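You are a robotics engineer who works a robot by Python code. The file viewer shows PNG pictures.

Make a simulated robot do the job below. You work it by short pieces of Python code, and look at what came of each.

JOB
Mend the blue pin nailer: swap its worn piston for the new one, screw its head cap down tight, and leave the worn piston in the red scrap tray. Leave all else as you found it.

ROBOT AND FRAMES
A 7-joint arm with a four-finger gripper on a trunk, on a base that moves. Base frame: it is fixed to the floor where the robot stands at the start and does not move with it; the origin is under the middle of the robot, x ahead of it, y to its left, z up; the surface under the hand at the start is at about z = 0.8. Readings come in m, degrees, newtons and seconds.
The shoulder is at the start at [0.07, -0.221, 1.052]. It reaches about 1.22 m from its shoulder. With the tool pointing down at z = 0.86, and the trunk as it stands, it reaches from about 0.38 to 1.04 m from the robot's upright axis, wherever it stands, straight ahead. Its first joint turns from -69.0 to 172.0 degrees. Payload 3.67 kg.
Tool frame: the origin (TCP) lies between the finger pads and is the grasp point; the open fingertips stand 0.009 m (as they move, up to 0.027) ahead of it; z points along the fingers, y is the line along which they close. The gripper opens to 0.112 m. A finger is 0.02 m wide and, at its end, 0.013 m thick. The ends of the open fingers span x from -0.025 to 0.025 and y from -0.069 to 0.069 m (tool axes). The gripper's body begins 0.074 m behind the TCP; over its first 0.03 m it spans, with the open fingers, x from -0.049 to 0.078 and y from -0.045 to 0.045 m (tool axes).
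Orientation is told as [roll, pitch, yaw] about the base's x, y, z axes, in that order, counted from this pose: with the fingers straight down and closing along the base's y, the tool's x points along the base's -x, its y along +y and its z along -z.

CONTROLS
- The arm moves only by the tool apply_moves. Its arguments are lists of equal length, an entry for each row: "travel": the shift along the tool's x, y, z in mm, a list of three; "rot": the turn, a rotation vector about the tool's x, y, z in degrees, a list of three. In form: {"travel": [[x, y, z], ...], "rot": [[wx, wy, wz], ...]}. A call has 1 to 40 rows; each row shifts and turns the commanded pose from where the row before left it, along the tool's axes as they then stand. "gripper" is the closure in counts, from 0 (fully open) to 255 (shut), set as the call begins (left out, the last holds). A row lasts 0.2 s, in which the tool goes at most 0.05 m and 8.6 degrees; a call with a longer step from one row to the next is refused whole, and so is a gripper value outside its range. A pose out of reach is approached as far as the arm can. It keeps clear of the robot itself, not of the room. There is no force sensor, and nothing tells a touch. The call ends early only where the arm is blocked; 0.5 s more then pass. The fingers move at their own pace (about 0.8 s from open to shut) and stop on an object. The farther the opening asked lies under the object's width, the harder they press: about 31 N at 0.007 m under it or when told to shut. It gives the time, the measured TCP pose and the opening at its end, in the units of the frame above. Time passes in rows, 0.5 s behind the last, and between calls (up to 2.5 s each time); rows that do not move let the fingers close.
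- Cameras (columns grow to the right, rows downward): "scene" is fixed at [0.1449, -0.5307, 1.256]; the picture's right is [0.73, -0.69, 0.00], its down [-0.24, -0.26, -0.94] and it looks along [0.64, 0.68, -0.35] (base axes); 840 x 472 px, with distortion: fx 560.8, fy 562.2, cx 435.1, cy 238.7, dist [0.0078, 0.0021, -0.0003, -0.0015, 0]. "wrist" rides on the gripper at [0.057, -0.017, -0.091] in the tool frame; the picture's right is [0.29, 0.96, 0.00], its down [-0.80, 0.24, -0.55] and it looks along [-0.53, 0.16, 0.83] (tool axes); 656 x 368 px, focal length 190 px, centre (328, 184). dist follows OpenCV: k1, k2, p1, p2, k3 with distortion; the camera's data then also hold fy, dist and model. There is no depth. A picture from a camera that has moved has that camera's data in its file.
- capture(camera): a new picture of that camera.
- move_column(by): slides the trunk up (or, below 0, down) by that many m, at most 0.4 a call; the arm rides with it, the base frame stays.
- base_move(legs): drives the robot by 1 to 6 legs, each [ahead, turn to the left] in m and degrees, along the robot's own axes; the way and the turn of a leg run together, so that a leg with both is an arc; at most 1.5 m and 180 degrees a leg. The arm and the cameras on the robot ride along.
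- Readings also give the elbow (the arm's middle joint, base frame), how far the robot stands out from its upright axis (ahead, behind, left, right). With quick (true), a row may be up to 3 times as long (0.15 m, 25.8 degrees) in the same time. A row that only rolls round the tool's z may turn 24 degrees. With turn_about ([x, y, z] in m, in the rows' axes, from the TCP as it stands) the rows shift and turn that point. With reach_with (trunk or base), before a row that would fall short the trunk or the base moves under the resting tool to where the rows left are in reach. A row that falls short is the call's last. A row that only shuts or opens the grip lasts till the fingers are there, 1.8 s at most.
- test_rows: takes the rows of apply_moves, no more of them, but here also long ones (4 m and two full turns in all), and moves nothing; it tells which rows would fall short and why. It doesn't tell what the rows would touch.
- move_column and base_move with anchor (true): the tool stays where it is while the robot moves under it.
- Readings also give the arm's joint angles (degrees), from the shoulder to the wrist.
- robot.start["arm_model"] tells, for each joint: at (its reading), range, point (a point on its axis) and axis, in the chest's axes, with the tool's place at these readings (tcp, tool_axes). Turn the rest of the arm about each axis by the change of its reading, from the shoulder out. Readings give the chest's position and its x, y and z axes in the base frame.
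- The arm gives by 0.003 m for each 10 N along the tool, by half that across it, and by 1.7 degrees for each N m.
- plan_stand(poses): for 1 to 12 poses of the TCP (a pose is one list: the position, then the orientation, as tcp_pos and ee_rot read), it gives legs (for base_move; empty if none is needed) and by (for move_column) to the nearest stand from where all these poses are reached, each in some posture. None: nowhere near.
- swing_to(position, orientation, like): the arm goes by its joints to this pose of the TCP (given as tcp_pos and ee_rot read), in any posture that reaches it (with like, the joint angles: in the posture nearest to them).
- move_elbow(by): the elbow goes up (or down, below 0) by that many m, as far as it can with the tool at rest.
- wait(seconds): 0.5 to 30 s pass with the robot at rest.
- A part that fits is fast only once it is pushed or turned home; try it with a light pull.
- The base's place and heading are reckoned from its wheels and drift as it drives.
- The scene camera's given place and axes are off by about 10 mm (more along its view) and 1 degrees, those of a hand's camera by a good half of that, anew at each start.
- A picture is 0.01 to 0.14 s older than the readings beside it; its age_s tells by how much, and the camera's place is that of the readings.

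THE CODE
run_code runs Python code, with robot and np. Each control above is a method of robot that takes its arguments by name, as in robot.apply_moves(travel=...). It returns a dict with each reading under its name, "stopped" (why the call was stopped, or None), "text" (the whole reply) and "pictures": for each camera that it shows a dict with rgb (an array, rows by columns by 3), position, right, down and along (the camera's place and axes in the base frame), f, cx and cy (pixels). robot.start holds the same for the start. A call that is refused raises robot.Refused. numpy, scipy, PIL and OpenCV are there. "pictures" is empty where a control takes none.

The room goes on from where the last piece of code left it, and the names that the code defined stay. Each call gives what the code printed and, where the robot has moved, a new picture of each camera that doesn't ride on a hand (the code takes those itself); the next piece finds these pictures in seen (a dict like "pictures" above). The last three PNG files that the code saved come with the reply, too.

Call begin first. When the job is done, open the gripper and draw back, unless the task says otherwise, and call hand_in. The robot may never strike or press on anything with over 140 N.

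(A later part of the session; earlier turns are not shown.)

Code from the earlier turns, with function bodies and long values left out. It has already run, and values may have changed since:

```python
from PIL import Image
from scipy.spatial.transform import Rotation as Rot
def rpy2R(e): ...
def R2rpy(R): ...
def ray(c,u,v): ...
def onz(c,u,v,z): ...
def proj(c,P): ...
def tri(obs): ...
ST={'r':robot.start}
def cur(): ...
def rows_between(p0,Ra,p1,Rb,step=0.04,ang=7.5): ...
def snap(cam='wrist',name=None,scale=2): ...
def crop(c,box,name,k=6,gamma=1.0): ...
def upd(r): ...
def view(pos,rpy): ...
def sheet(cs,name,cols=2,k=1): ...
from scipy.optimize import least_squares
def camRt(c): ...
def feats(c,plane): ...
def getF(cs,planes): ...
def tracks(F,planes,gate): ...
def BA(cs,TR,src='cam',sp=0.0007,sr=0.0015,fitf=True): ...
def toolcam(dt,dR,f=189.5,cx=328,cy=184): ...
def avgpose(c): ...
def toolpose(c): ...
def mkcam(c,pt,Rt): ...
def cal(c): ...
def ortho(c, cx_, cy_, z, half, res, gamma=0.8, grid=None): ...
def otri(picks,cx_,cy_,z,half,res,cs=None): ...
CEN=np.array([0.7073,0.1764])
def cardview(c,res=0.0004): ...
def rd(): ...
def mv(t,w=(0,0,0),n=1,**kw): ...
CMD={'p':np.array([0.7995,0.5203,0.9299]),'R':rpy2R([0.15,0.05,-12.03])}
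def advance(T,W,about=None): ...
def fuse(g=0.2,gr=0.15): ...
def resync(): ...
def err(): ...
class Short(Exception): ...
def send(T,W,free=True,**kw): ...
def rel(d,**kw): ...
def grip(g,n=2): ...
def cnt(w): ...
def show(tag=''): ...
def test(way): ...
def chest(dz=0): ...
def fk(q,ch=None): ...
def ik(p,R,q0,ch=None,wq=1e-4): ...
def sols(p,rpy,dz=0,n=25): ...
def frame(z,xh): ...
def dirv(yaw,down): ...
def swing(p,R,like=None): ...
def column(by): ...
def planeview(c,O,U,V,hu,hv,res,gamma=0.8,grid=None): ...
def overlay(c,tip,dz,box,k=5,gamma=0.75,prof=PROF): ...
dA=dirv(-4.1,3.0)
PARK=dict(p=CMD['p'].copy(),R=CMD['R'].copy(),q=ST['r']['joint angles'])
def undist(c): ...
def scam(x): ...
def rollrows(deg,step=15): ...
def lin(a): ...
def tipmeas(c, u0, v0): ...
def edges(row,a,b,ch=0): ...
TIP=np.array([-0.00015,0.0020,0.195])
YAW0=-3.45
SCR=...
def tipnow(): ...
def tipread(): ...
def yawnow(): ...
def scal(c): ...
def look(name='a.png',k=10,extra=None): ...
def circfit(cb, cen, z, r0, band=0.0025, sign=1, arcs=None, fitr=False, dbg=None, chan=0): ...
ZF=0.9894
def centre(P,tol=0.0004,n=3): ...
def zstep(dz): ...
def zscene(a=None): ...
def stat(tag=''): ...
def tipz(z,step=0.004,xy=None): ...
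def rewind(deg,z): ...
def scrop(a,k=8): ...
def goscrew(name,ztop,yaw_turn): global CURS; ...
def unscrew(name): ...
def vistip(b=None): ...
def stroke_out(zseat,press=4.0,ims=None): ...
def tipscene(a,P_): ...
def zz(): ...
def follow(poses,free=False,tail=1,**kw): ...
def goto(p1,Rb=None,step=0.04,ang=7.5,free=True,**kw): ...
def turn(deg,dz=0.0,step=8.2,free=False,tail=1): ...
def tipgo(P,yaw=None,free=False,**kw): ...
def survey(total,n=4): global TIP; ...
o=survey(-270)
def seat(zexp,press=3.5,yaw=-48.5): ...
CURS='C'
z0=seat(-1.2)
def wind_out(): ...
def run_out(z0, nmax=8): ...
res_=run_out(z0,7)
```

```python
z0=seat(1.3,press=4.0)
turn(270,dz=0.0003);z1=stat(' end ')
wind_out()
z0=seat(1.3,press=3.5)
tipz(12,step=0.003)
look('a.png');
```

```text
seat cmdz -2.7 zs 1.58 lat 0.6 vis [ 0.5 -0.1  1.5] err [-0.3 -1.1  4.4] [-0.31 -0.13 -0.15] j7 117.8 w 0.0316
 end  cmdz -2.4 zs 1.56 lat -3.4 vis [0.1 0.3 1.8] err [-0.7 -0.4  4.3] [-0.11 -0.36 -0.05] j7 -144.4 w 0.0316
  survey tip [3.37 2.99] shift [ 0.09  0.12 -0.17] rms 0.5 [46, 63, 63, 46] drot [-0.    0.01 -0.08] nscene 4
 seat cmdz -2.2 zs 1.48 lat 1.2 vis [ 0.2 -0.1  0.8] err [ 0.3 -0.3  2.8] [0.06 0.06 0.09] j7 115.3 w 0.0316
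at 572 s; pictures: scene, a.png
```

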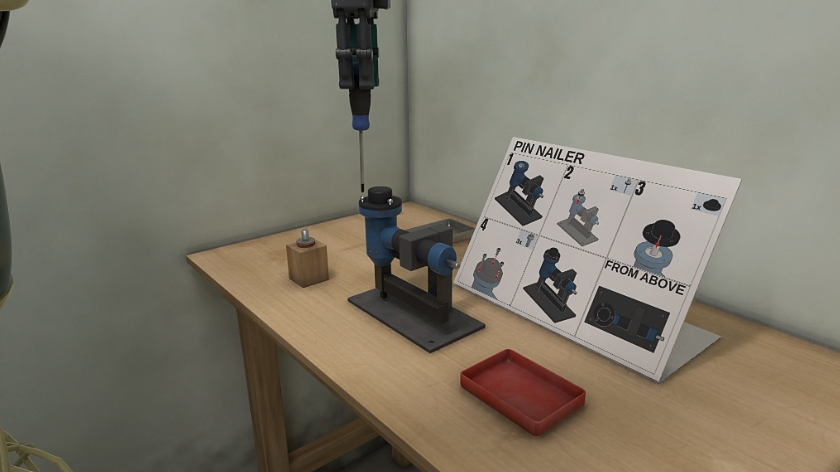

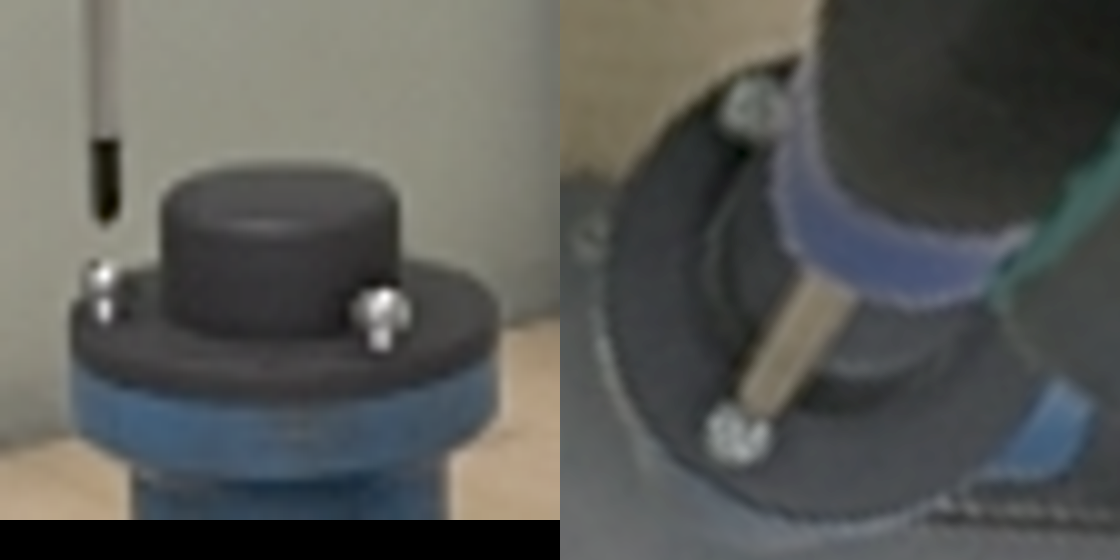

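```python
tipz(36,step=0.008);CURS='A'
tipgo(SCR['A']+[0,0,0.036],-48.5,step=0.015)
survey(270);tipgo(SCR['A']+[0,0,0.036],221.5);survey(-270)
z0=seat(-2.0,press=4.5)
if z0<-0.9:
    turn(16,step=4);stat();turn(254,dz=0.0005);z1=stat(' end ')
    wind_out();z0=seat(-1.5)
look('a.png');
```

```text
survey tip [3.2 3.1] shift [ 0.05 -0.06  0.31] rms 1.06 [65, 67, 51, 34] drot [-0.02  0.1  -0.08] nscene 4
  survey tip [3.31 2.72] shift [-0.26  0.01 -0.02] rms 0.39 [36, 52, 61, 57] drot [-0.1  -0.    0.13] nscene 4
 seat cmdz -6.5 zs -1.01 lat 1.3 vis [-0.3 -0.  -1.3] err [-1.1  0.   6.1] [-0.03 -0.01  0.07] j7 111.1 w 0.0316
 cmdz -6.5 zs -1.85 lat 1.2 vis [-0.   0.1 -3.2] err [-1.1  0.4  2.9] [-0.25 -0.35 -0.43] j7 97.2 w 0.0316
 end  cmdz -6.0 zs -1.50 lat -3.6 vis [-0.3 -0.8 -2.2] err [-1.8 -0.8  3.9] [ 0.14 -0.39 -0.14] j7 -149.5 w 0.0316
  survey tip [2.45 2.25] shift [ 0.26 -0.28  0.08] rms 0.5 [40, 49, 67, 65] drot [-0.08 -0.09 -0.02] nscene 4
 seat cmdz -5.0 zs -1.28 lat 0.2 vis [-0.3  0.2 -2.4] err [-1.6  1.7  2.7] [-0.26 -0.16  0.28] j7 109.5 w 0.0316
at 619 s; pictures: scene, a.png
```

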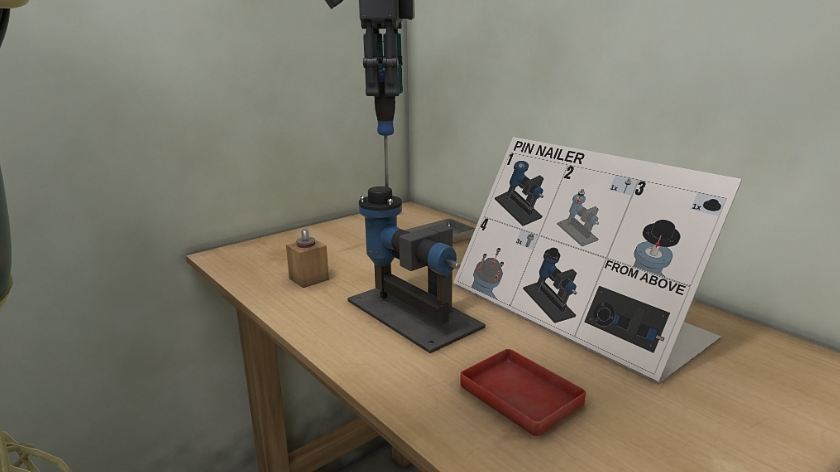

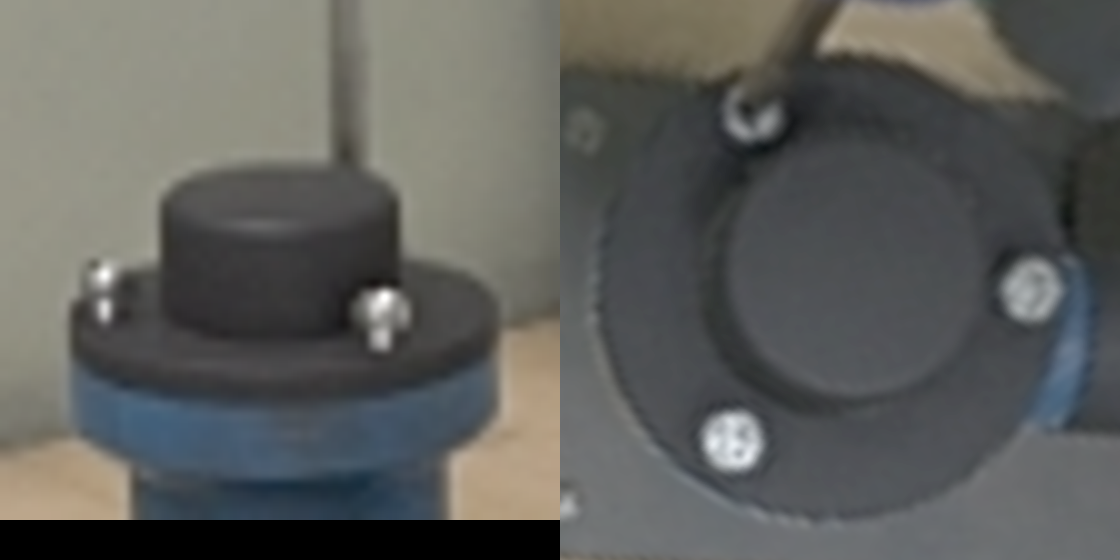

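```python
res_=run_out(z0,8);print(res_);show();print(ST['r']['elbow'])
look('a.png');
```

```text
end  cmdz -4.4 zs -0.67 lat -2.5 vis [-0.7 -0.6 -1.6] err [ 1.2 -1.5  3.2] [ 0.27  0.12 -0.22] j7 -150.3 w 0.0316
  survey tip [2.6  2.05] shift [0.12 0.14 0.09] rms 0.63 [39, 49, 62, 64] drot [ 0.16  0.06 -0.05] nscene 4
 seat cmdz -4.5 zs -0.82 lat 1.0 vis [-0.5  0.2 -1.7] err [-0.8 -1.7  3.2] [ 0.44 -0.21 -0.19] j7 107.1 w 0.0316
 end  cmdz -3.9 zs 0.01 lat -3.4 vis [-1.6 -1.3 -0.9] err [-1.1  2.6  2.9] [-0.35 -0.3  -0.19] j7 -150.3 w 0.0316
  survey tip [2.61 1.87] shift [-0.41  0.24  0.02] rms 0.64 [38, 46, 64, 61] drot [-0.17 -0.03 -0.  ] nscene 4
 seat cmdz -4.0 zs -0.18 lat 0.7 vis [-0.5  0.2 -1.2] err [-0.5  0.4  3.2] [ 0.33 -0.18  0.11] j7 104.5 w 0.0316
 end  cmdz -3.4 zs 0.67 lat -2.5 vis [-0.5 -0.7  0. ] err [-1.4 -0.   3.3] [ 0.04 -0.01 -0.09] j7 -151.0 w 0.0316
  survey tip [1.69 1.78] shift [ 0.06 -0.03 -0.51] rms 0.69 [41, 48, 63, 62] drot [ 0.13  0.01 -0.04] nscene 4
 seat cmdz -3.4 zs 0.58 lat 0.1 vis [-0.2 -0.  -0. ] err [1.  0.2 3.7] [-0.06 -0.14  0.24] j7 101.8 w 0.0316
 end  cmdz -2.8 zs 1.43 lat -2.1 vis [-0.3 -0.7  0.9] err [-0.4 -0.9  4.3] [ 0.03 -0.2  -0.16] j7 -151.0 w 0.0316
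  survey tip [1.21 1.79] shift [0.15 0.3  0.48] rms 0.84 [44, 44, 66, 65] drot [ 0.1  -0.02  0.08] nscene 4
 seat cmdz -2.6 zs 1.22 lat -0.1 vis [-0.2  0.   0.4] err [-0.8  0.3  3.3] [ 0.04 -0.26 -0.01] j7 99.3 w 0.0316
 end  cmdz -2.0 zs 2.13 lat -2.1 vis [-0.6 -1.1  1.1] err [1.8 0.3 3.1] [-0.21  0.08 -0.11] j7 -151.7 w 0.0316
  survey tip [1.2  1.79] shift [ 0.05 -0.36 -0.32] rms 0.54 [43, 41, 64, 68] drot [-0.16  0.01 -0.  ] nscene 4
 seat cmdz -2.0 zs 1.85 lat -0.8 vis [-0.3  0.4  0.9] err [-1.   0.3  3.2] [-0.2  -0.13  0.09] j7 96.3 w 0.0316
 end  cmdz -1.4 zs 2.46 lat -2.9 vis [-0.9 -1.1  1.2] err [-0.9  1.2  2.6] [-0.12 -0.31 -0.21] j7 -151.3 w 0.0316
  survey tip [1.34 1.94] shift [-0.1   0.05  0.14] rms 0.59 [39, 45, 66, 67] drot [-0.02  0.04  0.09] nscene 4
 seat cmdz -1.4 zs 2.19 lat -0.1 vis [-0.5  0.1  0.6] err [-0.2  0.5  2.3] [ 0.14 -0.05 -0.16] j7 93.3 w 0.0316
 end  cmdz -0.8 zs 2.49 lat -2.1 vis [-0.4 -0.7  1.9] err [-0.4  0.5  2.6] [ 0.04 -0.13 -0.16] j7 -152.1 w 0.0316
  survey tip [1.45 1.44] shift [ 0.03 -0.11 -0.15] rms 0.59 [41, 45, 65, 65] drot [ 0.12 -0.1  -0.05] nscene 4
free
free
 t 767.3 pos [0.7309 0.1863 1.2247] [0.1, -0.2, -48.8] w 0.0316 q [159.9, 23.0, 9.7, 115.5, -32.6, -51.3, 90.0] err [-1.1  0.2 -0.3] [-0.14 -0.07 -0.23]
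[0.4164, -0.0584, 1.7211]
at 767 s; pictures: scene, a.png
```

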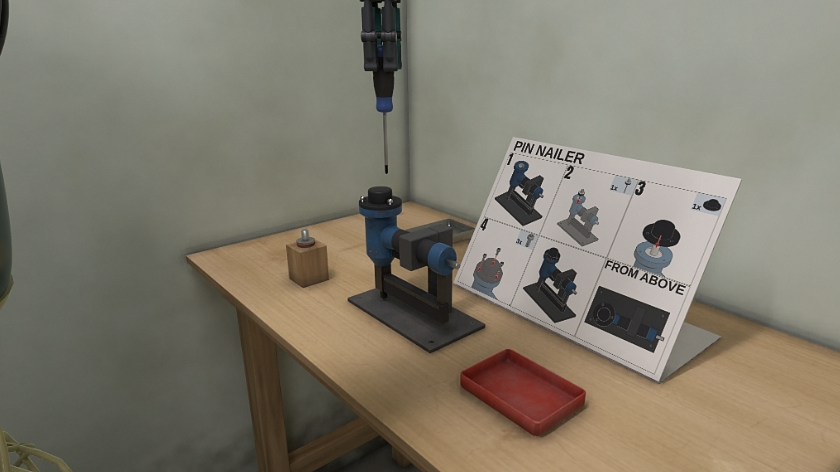

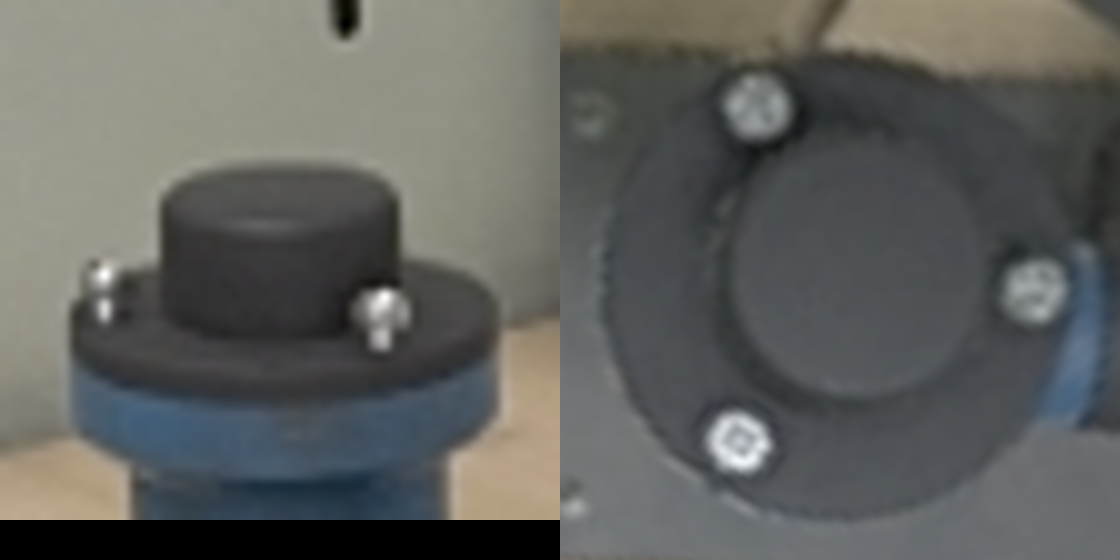

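```python
def simswing(q1,off):
    qa=np.array(ST['r']['joint angles']);P_=[]
    for t in np.linspace(0,1,9):
        a,B,pts=fk(qa+(np.array(q1)-qa)*t);P_.append(a+B@off)
    P_=np.array(P_);print(P_.round(3).tolist());return P_
goto([0.70,0.15,1.28],[0,0,0]);goto([0.68,0.10,1.28],[0,0,60]);show()
q,e=ik(np.array([0.62,-0.15,1.27]),rpy2R([0,0,90]),np.array([112,100,90,122,-80,-108,-48.]));print(q.round(0),e)
P_=simswing(q,TIP)
if P_[:,2].min()>1.03 and e<1e-4:
    swing([0.62,-0.15,1.27],[0,0,90],q);show()
    goto([0.58,-0.30,1.12],[0,0,110]);show()
    RPK=PARK['R']
    q,e=ik(np.array([0.58,-0.33,1.12]),RPK,np.array([66.0,135.9,74.1,134.8,-64.2,38.0,-89.8]));print(q.round(0),e)
    P_=simswing(q,TIP)
```

```text
t 771.6 pos [0.6782 0.1013 1.2793] [-0.2, 0.0, 59.8] w 0.0316 q [160.4, 58.5, 32.8, 121.3, -60.0, -82.9, 1.7] err [-1.4  1.  -0.6] [-0.06 -0.14 -0.2 ]
[  87.   99.  119.  123.  -74. -112.  -45.] 2.0752303770040535e-07
[[0.676, 0.099, 1.086], [0.666, 0.117, 1.074], [0.66, 0.12, 1.066], [0.657, 0.107, 1.06], [0.656, 0.079, 1.056], [0.654, 0.037, 1.053], [0.649, -0.018, 1.054], [0.637, -0.082, 1.06], [0.619, -0.151, 1.075]]
 t 776.7 pos [ 0.6207 -0.1515  1.2702] [0.0, 0.0, 89.8] w 0.0316 q [114.9, 98.6, 92.2, 124.1, -77.3, -114.2, -43.8] err [ 0.7 -1.5  0.2] [ 0.   0.  -0.2]
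 t 779.0 pos [ 0.581  -0.2995  1.1205] [0.1, 0.0, 109.9] w 0.0316 q [104.6, 116.1, 87.9, 122.0, -89.8, -102.9, -86.1] err [0.8 0.4 0.4] [-0.03  0.08 -0.08]
[ 66. 136.  73. 135. -64.  39. -91.] 2.398676546452459e-09
[[0.58, -0.301, 0.926], [0.627, -0.238, 0.894], [0.671, -0.183, 0.884], [0.712, -0.146, 0.894], [0.75, -0.132, 0.921], [0.781, -0.148, 0.959], [0.8, -0.192, 1.005], [0.799, -0.26, 1.055], [0.774, -0.344, 1.108]]
at 779 s; pictures: scene
```

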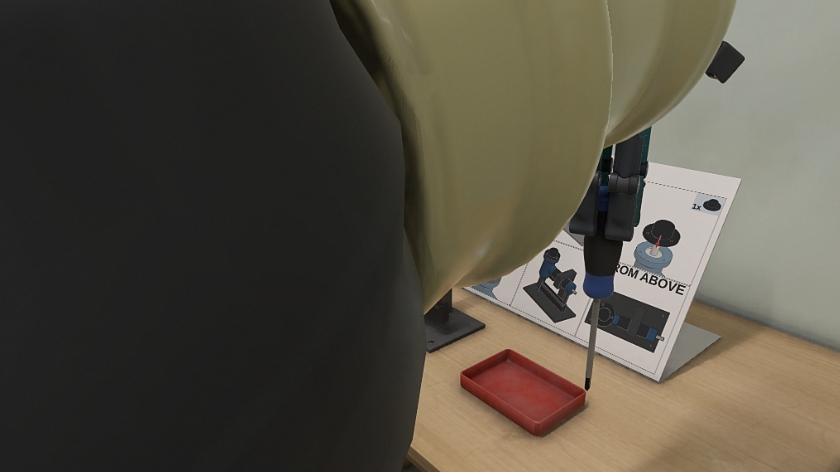

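```python
swing([0.58,-0.33,1.12],RPK,q);show()
goto([0.54,-0.328,1.02],step=0.03)
goto(PARK['p']+[-0.002,0,0.03],step=0.03);show()
send([[0,0,0]],[[0,0,0]]);goto(PARK['p']+[-0.001,0,0.008],step=0.008);show()
goto(PARK['p']+[0,0,0.0003],step=0.002,free=False);show();c0=snap()
grip(cnt(0.037),3);show();c1=snap()
grip(cnt(0.055),3);upd(robot.wait(seconds=1));c2=snap()
sheet([crop(c,(260,90,400,260),None,3,0.75) for c in(c0,c1,c2)],'a.png',cols=3)
```

```text
t 783.8 pos [ 0.5793 -0.3297  1.1187] [-86.6, -29.8, 84.3] w 0.0316 q [66.8, 135.3, 72.4, 134.3, -65.5, 38.8, -89.5] err [-0.7  0.3 -1.3] [ 0.03 -0.07  0.08]
 t 787.7 pos [ 0.4576 -0.3266  0.8472] [-86.6, -29.9, 84.3] w 0.0316 q [80.9, 123.3, 28.1, 119.9, -89.0, 65.0, -83.4] err [0.7 0.6 0. ] [ 0.09 -0.07  0.04]
 t 789.0 pos [ 0.4566 -0.3294  0.8234] [-86.6, -29.9, 84.3] w 0.0316 q [81.5, 121.1, 25.9, 118.5, -88.3, 67.3, -83.2] err [-0.9 -1.7 -1.5] [ 0.07 -0.05  0.03]
 t 790.3 pos [ 0.4589 -0.3276  0.8161] [-86.6, -29.9, 84.4] w 0.0316 q [82.7, 120.5, 24.6, 117.7, -88.2, 67.8, -83.3] err [ 0.1 -0.3 -1.4] [ 0.07 -0.05  0.13]
 t 791.5 pos [ 0.4585 -0.327   0.8177] [-86.6, -29.9, 84.4] w 0.0364 q [82.6, 120.5, 24.6, 117.8, -88.2, 67.8, -83.3] err [-0.3  0.3  0.2] [ 0.07 -0.05  0.13]
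at 794 s; pictures: scene, a.png
```

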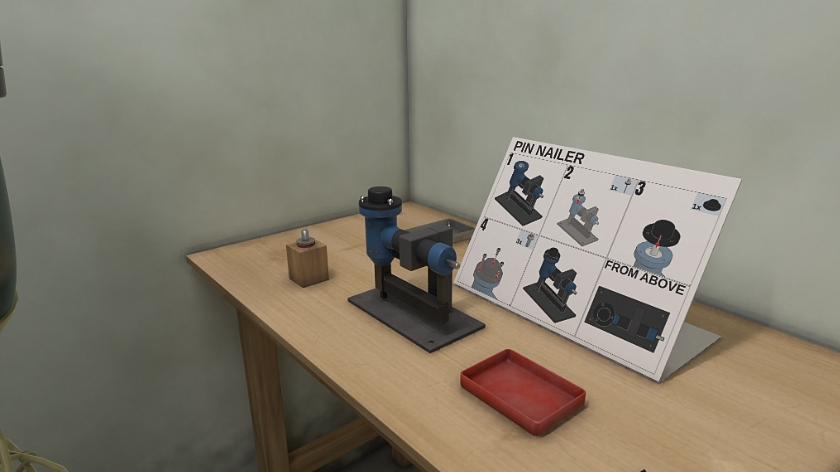

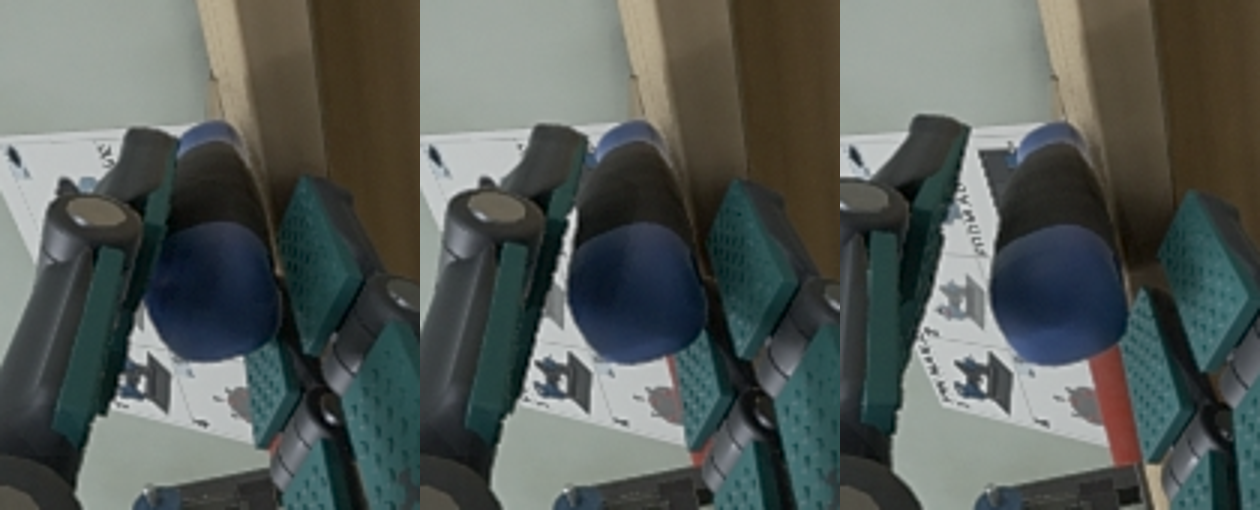

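```python
PARKPIC=c2;PARK2=dict(p=CMD['p'].copy(),R=CMD['R'].copy())
goto(CMD['p']-dA*0.068,step=0.012);show()
goto([0.39,-0.323,0.94],step=0.03);goto([0.52,-0.33,1.03],step=0.03);goto([0.58,-0.33,1.12]);show()
q,e=ik(np.array([0.58,-0.30,1.12]),rpy2R([0,0,110]),np.array([103,116,89,121,-89,-103,-87.]))
swing([0.58,-0.30,1.12],[0,0,110],q)
goto([0.66,-0.05,1.15],[0,0,50]);goto([*CEN,1.12],[0,0,YAW0]);show();print(ST['r']['elbow'])
grip(cnt(0.06))
goto([*CEN,1.06],step=0.015);send([[0,0,0]],[[0,0,0]]);show()
b=snap(name='a.png');cb=cal(b);ce,r_,n_,E=circfit(cb,CEN,ZF,0.036);print((ce-CEN)*1000,n_,(cb['pt'][:2]-ce)*1000)
```

```text
t 795.1 pos [ 0.3911 -0.3215  0.8218] [-86.7, -29.9, 84.4] w 0.0543 q [80.6, 123.4, 20.0, 118.8, -93.6, 72.3, -82.1] err [0.1 0.7 0.6] [ 0.05 -0.12  0.06]
 t 799.5 pos [ 0.5795 -0.3296  1.1199] [-86.6, -29.8, 84.2] w 0.0543 q [58.1, 134.5, 76.5, 134.9, -65.4, 43.8, -85.8] err [-0.4  0.3 -0.1] [-0.02  0.01 -0.06]
 t 810.4 pos [0.706  0.1753 1.1208] [0.0, -0.2, -3.3] w 0.0543 q [99.8, 64.0, 85.0, 122.1, -84.6, -90.9, 79.2] err [-1.1 -0.9  0.6] [ 0.01 -0.19  0.1 ]
[0.5526, -0.2808, 1.3308]
 t 813.7 pos [0.7066 0.1758 1.0601] [0.1, -0.2, -3.3] w 0.0604 q [96.6, 63.8, 82.4, 122.3, -88.7, -86.9, 79.5] err [-0.4 -0.4  0.1] [ 0.08 -0.14  0.07]
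[-0.9294 -0.6228] 87 [0.1324 0.3189]
at 814 s; pictures: scene, a.png
```

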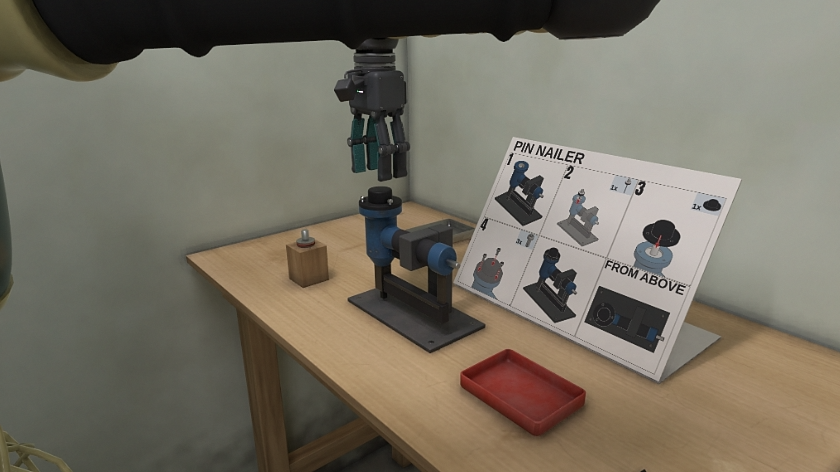

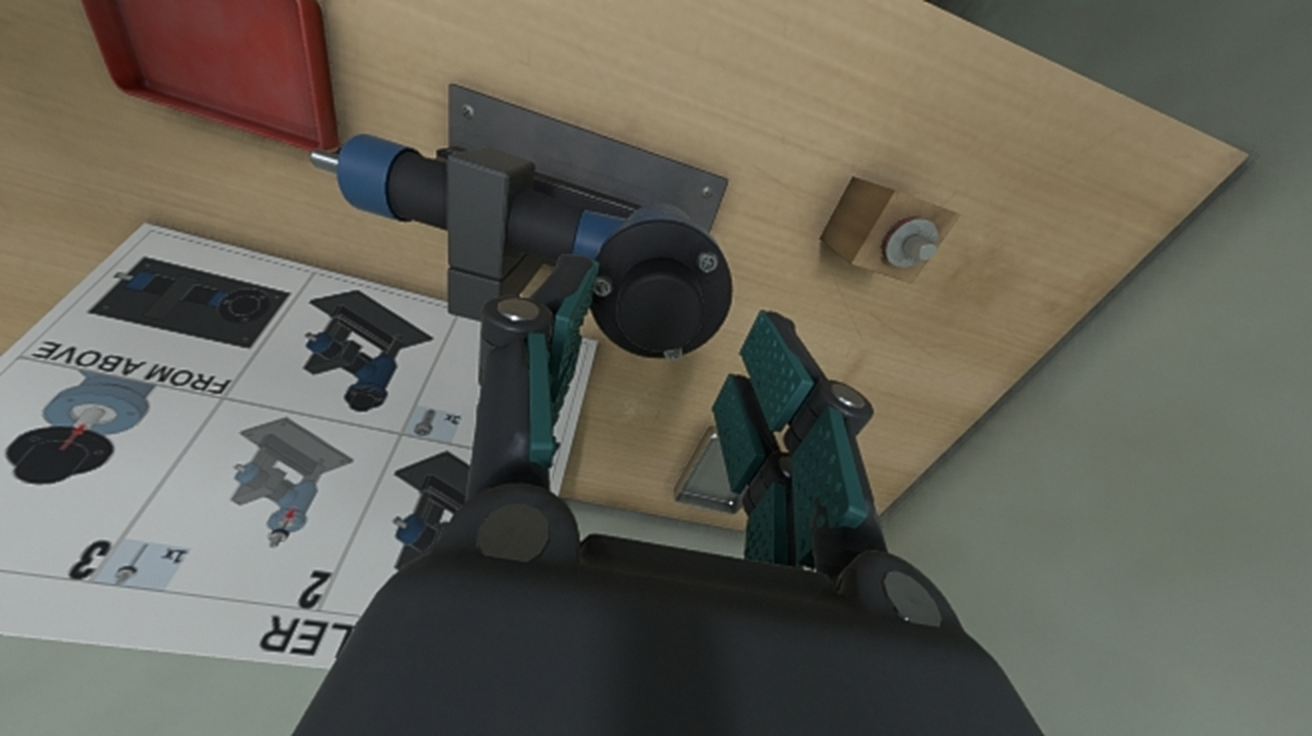

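```python
grip(cnt(0.05))
goto([*CEN,1.027],step=0.006,free=False);send([[0,0,0]],[[0,0,0]],free=False);show()
def both(k=8):
    a=snap('scene');b=snap()
    return a,b,[np.array(crop(a,(345,160,415,225),None,k,0.7)),np.array(crop(b,(280,105,385,205),None,5,0.6))]
a,b,i0=both();CAP0=b;cb=cal(b);ce,r_,n_,E=circfit(cb,CEN,ZF,0.036,arcs=lambda a:100<a<250);print((cb['pt'][:2]-ce)*1000,n_)
grip(cnt(0.041));grip(cnt(0.034));show();grip(cnt(0.026),3);show()
CAPPOSE=dict(p=CMD['p'].copy(),R=CMD['R'].copy())
a,b,i1=both();CAP1=b
rel([0,0,0.003],step=0.001,free=False);show()
a,b,i2=both()
sheet([i0[0],i1[0],i2[0],i0[1],i1[1],i2[1]],'a.png',cols=3)
```

```text
t 816.3 pos [0.7073 0.1765 1.0278] [0.1, -0.2, -3.3] w 0.0503 q [95.0, 63.6, 80.1, 122.1, -91.2, -84.1, 79.6] err [0.  0.1 0.8] [ 0.08 -0.14  0.07]
[2.0685 0.572 ] 36
 t 818.2 pos [0.7083 0.1775 1.0272] [0.2, -0.1, -3.3] w 0.0379 q [95.0, 63.6, 80.1, 122.0, -91.1, -84.0, 79.5] err [1.  1.1 0.2] [ 0.18 -0.04  0.07]
 t 819.2 pos [0.707  0.1777 1.0276] [0.2, -0.1, -3.3] w 0.0379 q [95.0, 63.6, 80.1, 122.1, -91.0, -84.0, 79.5] err [-0.3  1.3  0.6] [ 0.18 -0.04  0.07]
 t 820.1 pos [0.7076 0.1769 1.0294] [0.2, -0.1, -3.3] w 0.0379 q [95.2, 63.7, 80.1, 122.1, -90.9, -84.1, 79.5] err [ 0.3  0.5 -0.6] [ 0.18 -0.04  0.07]
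at 820 s; pictures: scene, a.png
```

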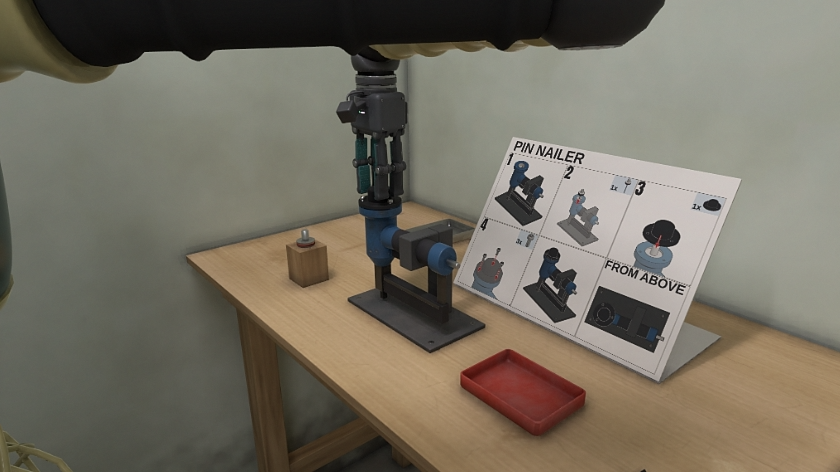

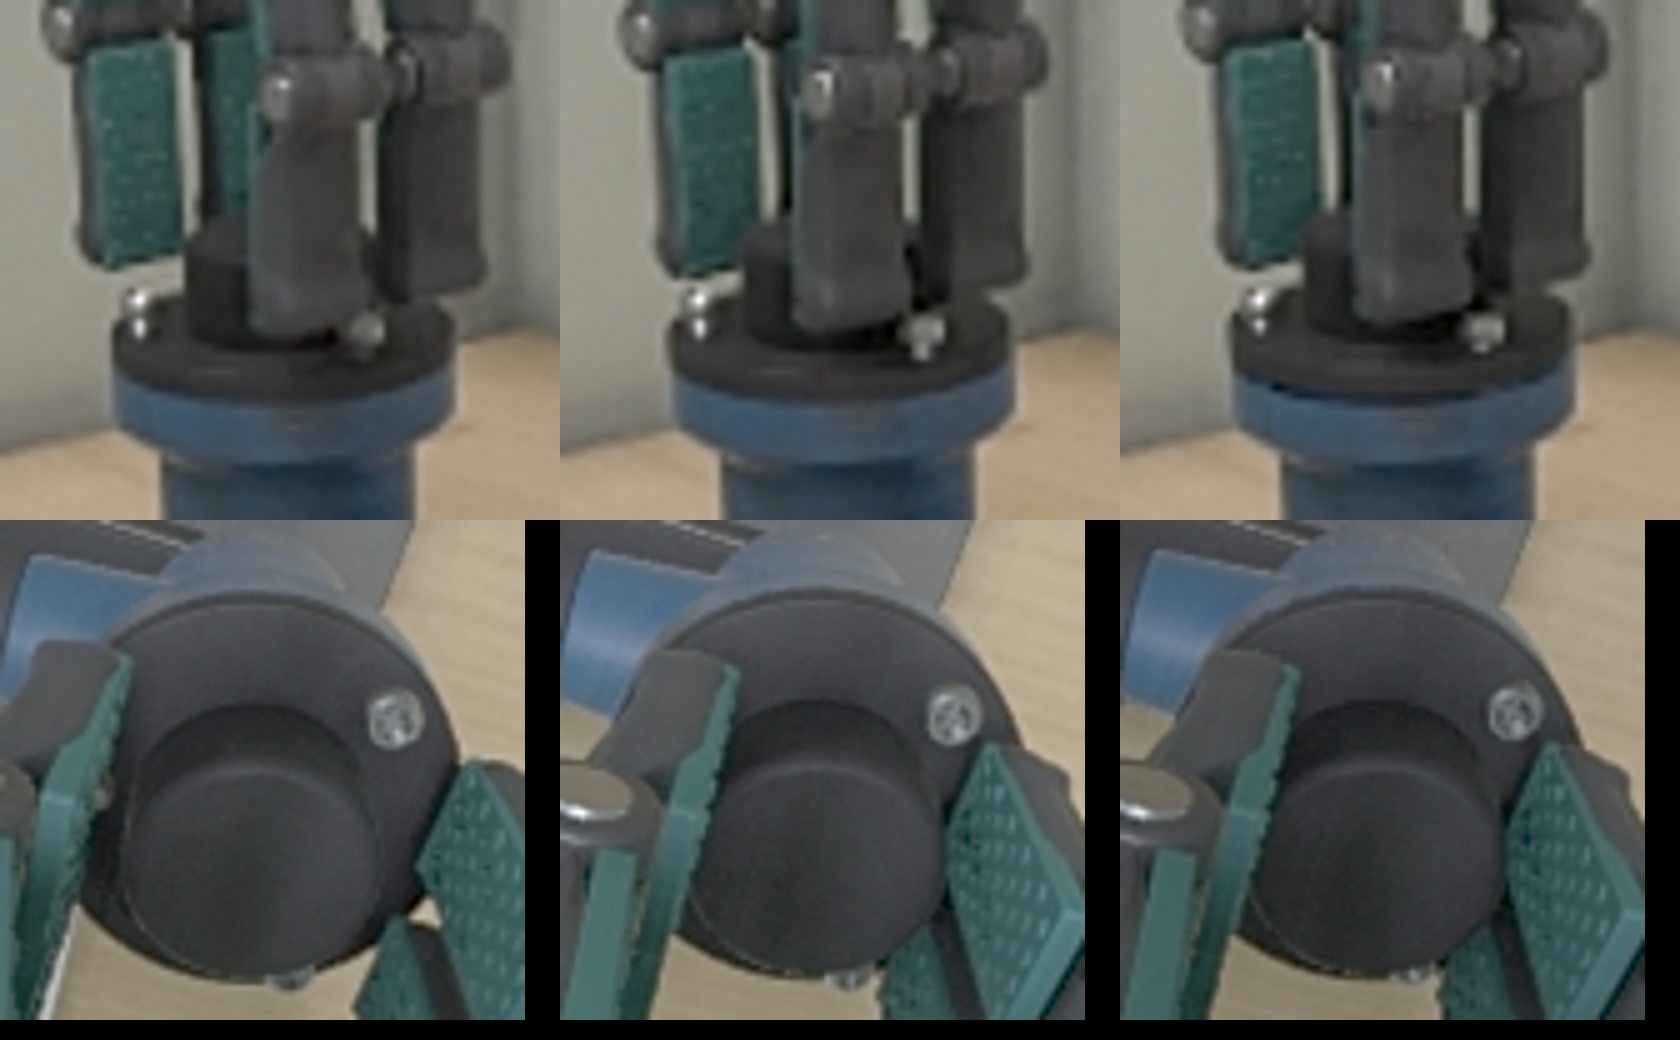

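```python
I=[]
for dz in(0.003,0.003,0.005):
    rel([0,0,dz],step=0.001,free=False);show();a,b,i_=both();I.append(i_)
    if err()[0][2]<-3: break
sheet([i_[0] for i_ in I]+[i_[1] for i_ in I],'a.png',cols=len(I))
```

```text
t 821.4 pos [0.7083 0.1763 1.0338] [0.2, 0.0, -3.3] w 0.0379 q [95.5, 63.6, 80.2, 122.1, -90.6, -84.3, 79.4] err [ 1.  -0.1  0.8] [0.19 0.06 0.07]
 t 822.3 pos [0.7069 0.1765 1.036 ] [0.2, -0.1, -3.3] w 0.0379 q [94.9, 63.8, 81.3, 122.2, -90.5, -85.0, 79.5] err [-0.4  0.1 -0. ] [ 0.18 -0.04  0.07]
 t 823.6 pos [0.707  0.1759 1.041 ] [0.2, -0.1, -3.3] w 0.0379 q [95.4, 63.8, 81.4, 122.2, -90.1, -85.3, 79.4] err [-0.2 -0.5 -0. ] [ 0.18 -0.04  0.07]
at 824 s; pictures: scene, a.png
```

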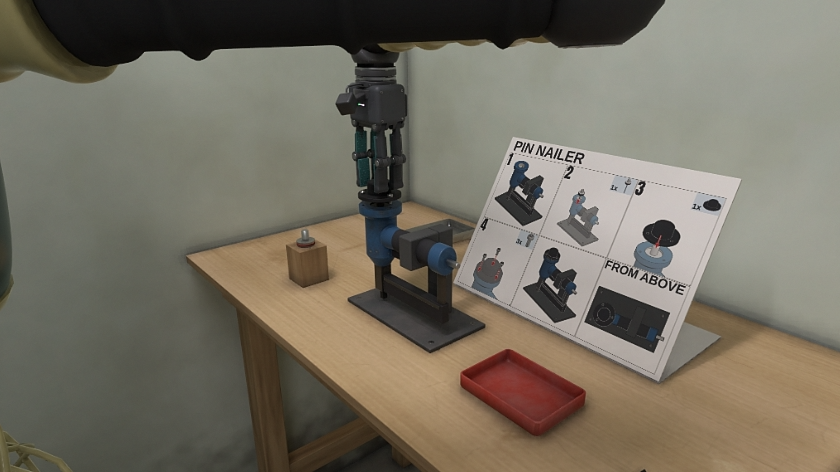

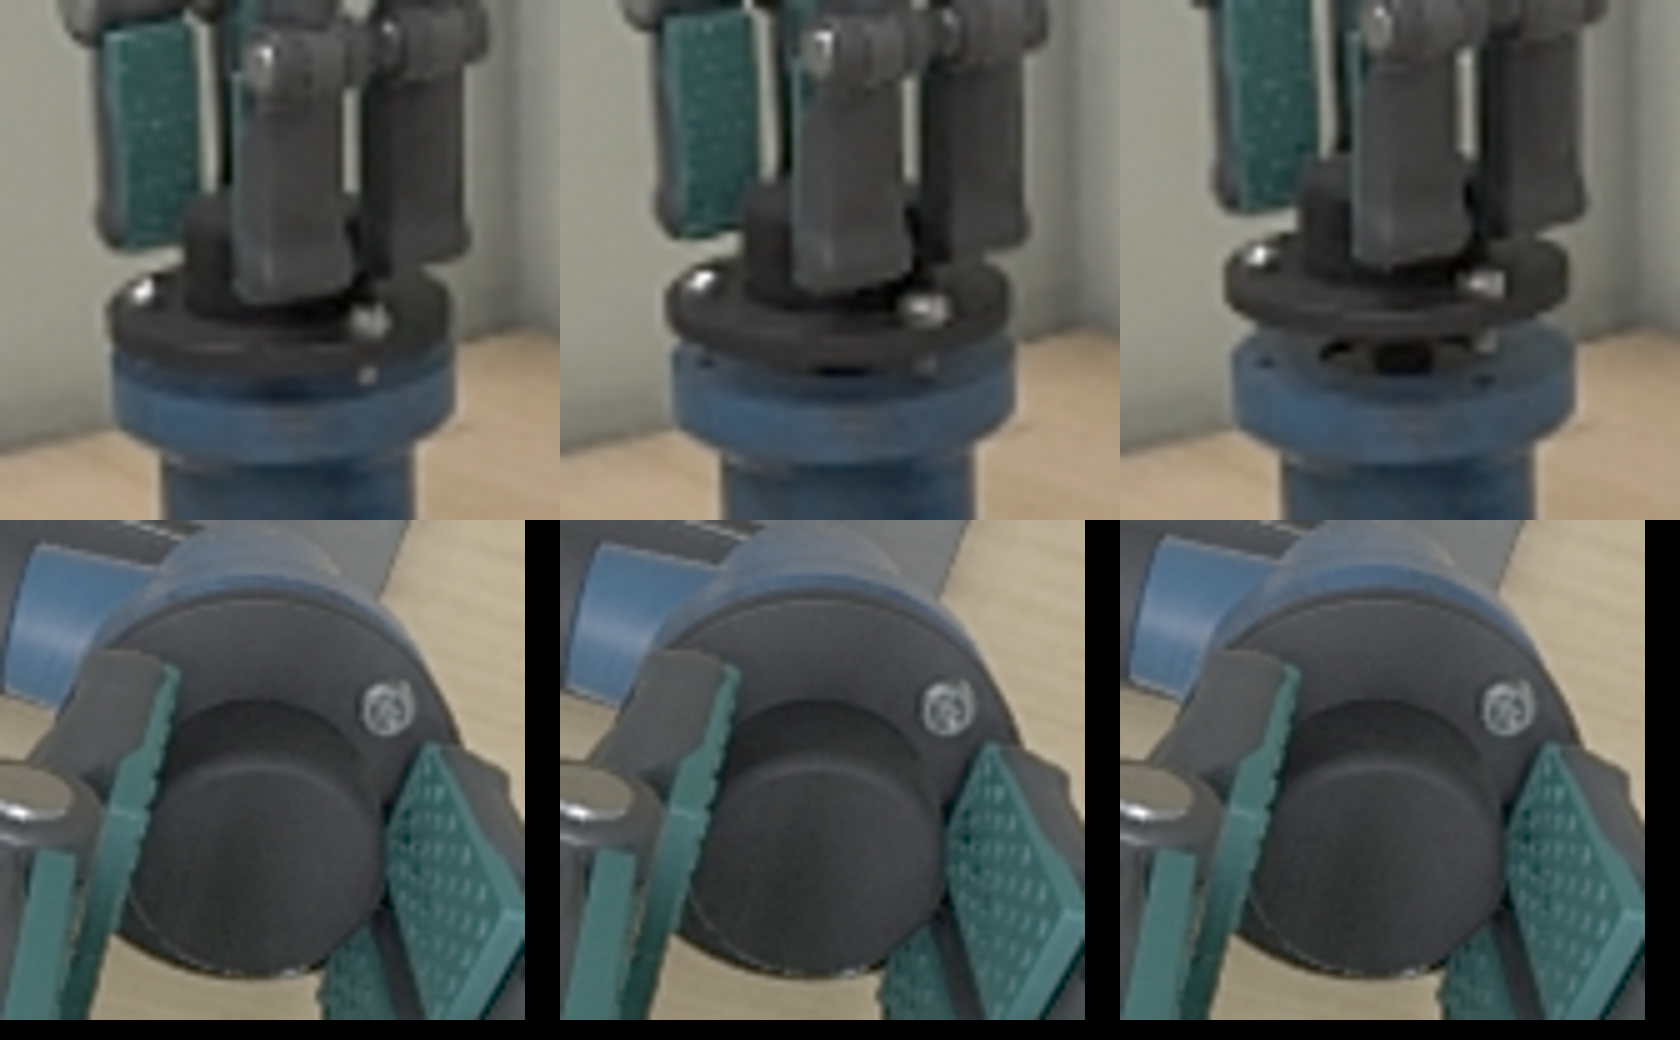

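```python
rel([0,0,0.04],step=0.005,free=False);a,b,i0=both();CAP2=b
CAPSPOT=np.array([0.78,0.40])
goto([*CAPSPOT,1.08],step=0.015);goto([*CAPSPOT,0.865],step=0.015);show()
I=[]
for z in(0.853,0.849,0.847,0.8455):
    goto([*CAPSPOT,z],step=0.0015,free=False);show();a=snap('scene');b=snap()
    u,v=proj(scal(a),np.array([*CAPSPOT,0.815]))
    I.append([np.array(crop(a,(u-28,v-25,u+28,v+22),None,7,0.7)),np.array(crop(b,(280,105,385,205),None,4,0.6))])
sheet([i_[0] for i_ in I]+[i_[1] for i_ in I],'a.png',cols=len(I))
Image.fromarray(i0[0]).save('b.png')
```

```text
t 833.1 pos [0.7798 0.4005 0.8658] [0.2, -0.1, -3.3] w 0.0379 q [83.3, 34.8, 77.3, 96.5, -97.6, -74.1, 84.5] err [-0.1  0.4  0.7] [ 0.13 -0.04  0.05]
 t 835.1 pos [0.7805 0.3996 0.8538] [0.2, 0.0, -3.3] w 0.0379 q [82.8, 34.6, 76.6, 96.0, -98.0, -73.2, 84.4] err [ 0.5 -0.4  0.8] [0.14 0.05 0.05]
 t 836.0 pos [0.7808 0.3994 0.8492] [0.2, -0.1, -3.3] w 0.0379 q [82.7, 34.5, 76.4, 95.8, -98.2, -72.9, 84.5] err [ 0.8 -0.6  0.2] [ 0.13 -0.04  0.05]
 t 836.7 pos [0.78   0.4007 0.8474] [0.2, -0.1, -3.3] w 0.0379 q [82.6, 34.4, 76.3, 95.7, -98.2, -72.7, 84.5] err [-0.   0.7  0.4] [ 0.13 -0.04  0.05]
 t 837.8 pos [0.7802 0.3994 0.8458] [0.2, -0.1, -3.3] w 0.0379 q [82.5, 34.4, 76.2, 95.6, -98.3, -72.5, 84.4] err [ 0.2 -0.6  0.3] [ 0.13 -0.04  0.05]
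at 838 s; pictures: scene, a.png, b.png
```

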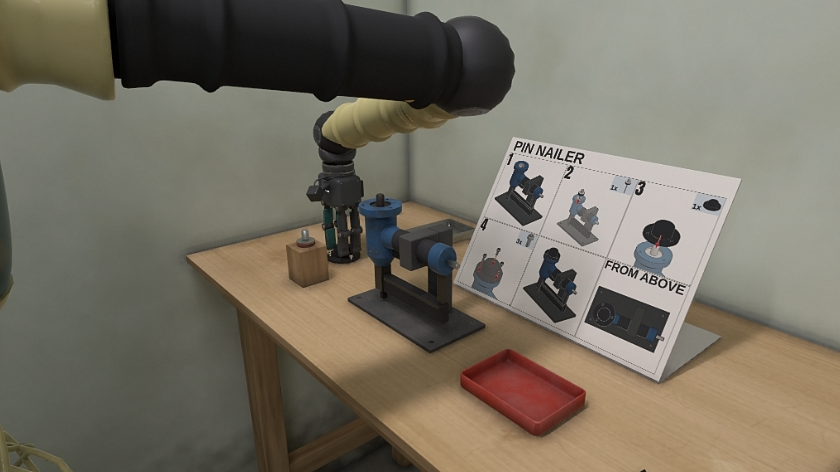

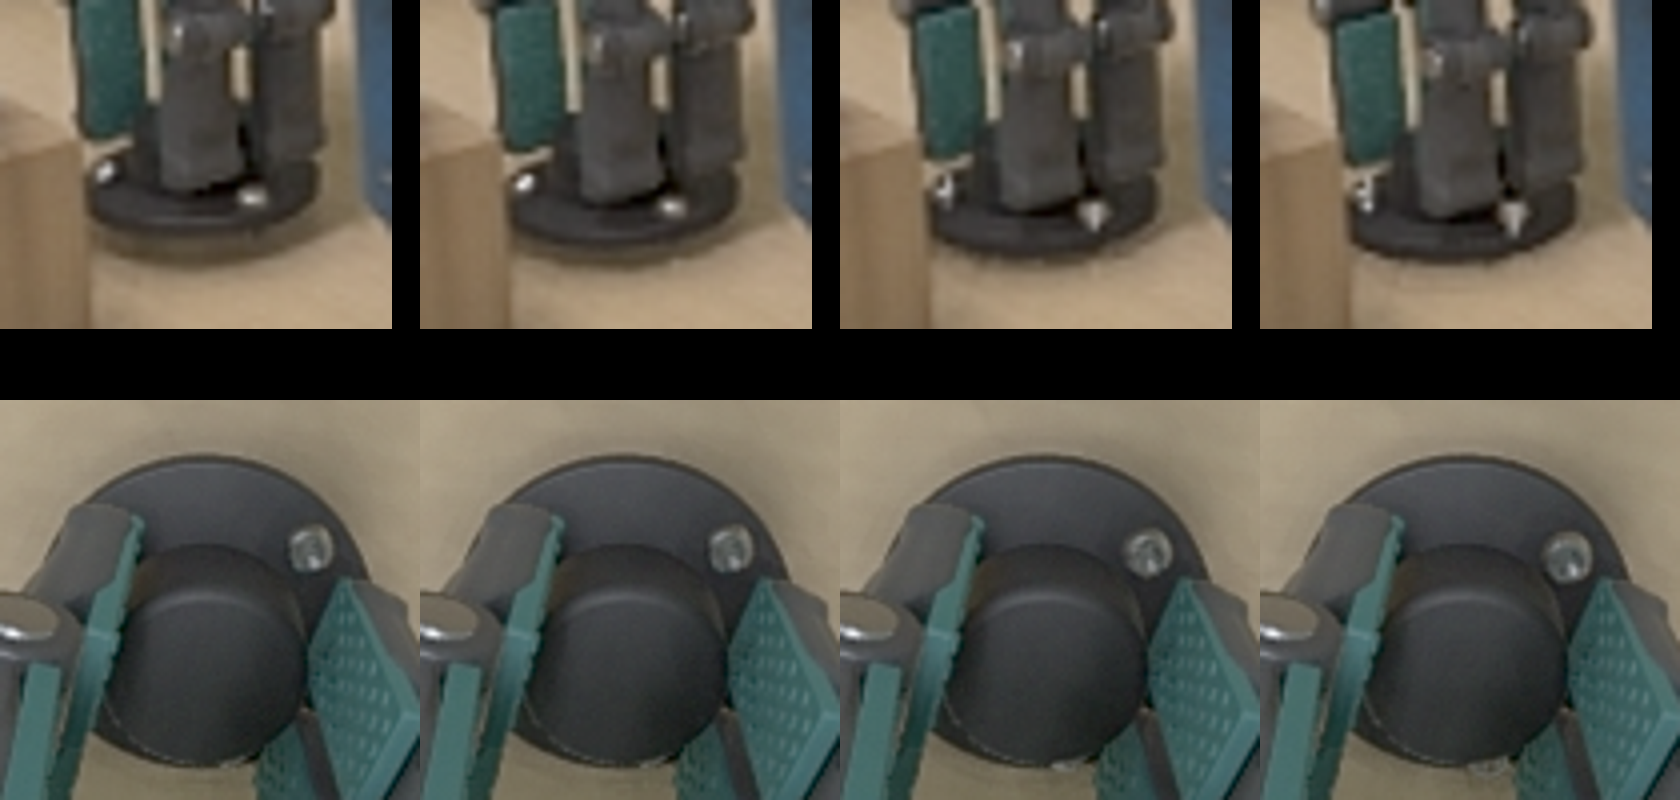

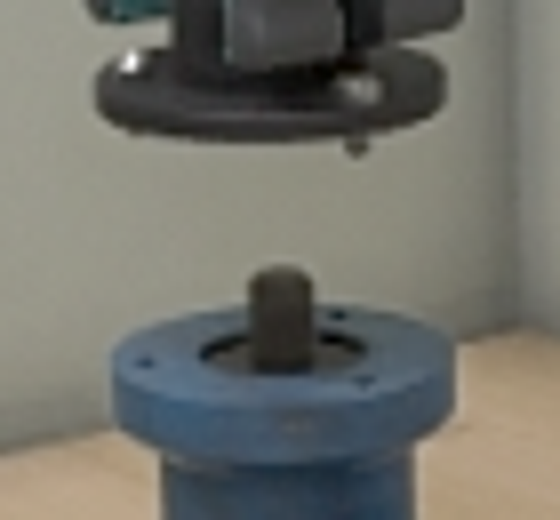

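```python
def clear():
    a,B,pts=fk(ST['r']['joint angles']);out={}
    segs=[(pts[1],pts[3]),(pts[3],pts[5])]
    for n_,P_ in dict(head=[*CEN,1.01],card=[0.995,0.14,1.06],card2=[0.985,-0.05,1.06],clamp=[0.73,0.02,0.96]).items():
        d=[]
        for s0,s1 in segs:
            t=np.clip((np.array(P_)-s0)@(s1-s0)/((s1-s0)@(s1-s0)),0,1);d.append(np.linalg.norm(s0+t*(s1-s0)-P_))
        out[n_]=round(min(d),3)
    print('elbow',pts[3].round(3),'wrist',pts[5].round(3),out)
clear()
goto([*CAPSPOT,0.8443],step=0.0006,free=False);show();CAP3=snap()
CAPDOWN=dict(p=CMD['p'].copy(),R=CMD['R'].copy())
grip(cnt(0.043),3);grip(cnt(0.05),2);CAP4=snap()
rel([0,0,0.05],step=0.008);show();c5=snap()
r=upd(robot.move_elbow(by=0.2));clear();show()
sheet([crop(c,(270,95,395,215),None,4,0.6) for c in(CAP3,CAP4,c5)],'a.png',cols=3)
```

```text
elbow [ 0.673 -0.046  1.214] wrist [0.78  0.399 1.067] {'head': np.float64(0.127), 'card': np.float64(0.278), 'card2': np.float64(0.329), 'clamp': np.float64(0.222)}
 t 838.6 pos [0.78   0.3997 0.8455] [0.2, 0.0, -3.3] w 0.0379 q [82.5, 34.4, 76.1, 95.5, -98.3, -72.5, 84.4] err [-0.  -0.3  1.2] [0.14 0.05 0.05]
 t 842.4 pos [0.7798 0.4    0.8934] [0.2, 0.0, -3.3] w 0.0498 q [85.9, 35.4, 77.6, 97.8, -95.5, -75.6, 84.6] err [-0.2 -0.  -0.8] [0.12 0.05 0.04]
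elbow [0.666 0.052 1.43 ] wrist [0.78  0.399 1.116] {'head': np.float64(0.233), 'card': np.float64(0.327), 'card2': np.float64(0.436), 'clamp': np.float64(0.37)}
 t 844.2 pos [0.7807 0.401  0.8941] [0.2, -0.1, -3.3] w 0.0498 q [111.5, 21.5, 39.6, 97.9, -70.2, -47.4, 80.7] err [ 0.7  1.  -0.1] [ 0.11 -0.05  0.04]
at 844 s; pictures: scene, a.png
```

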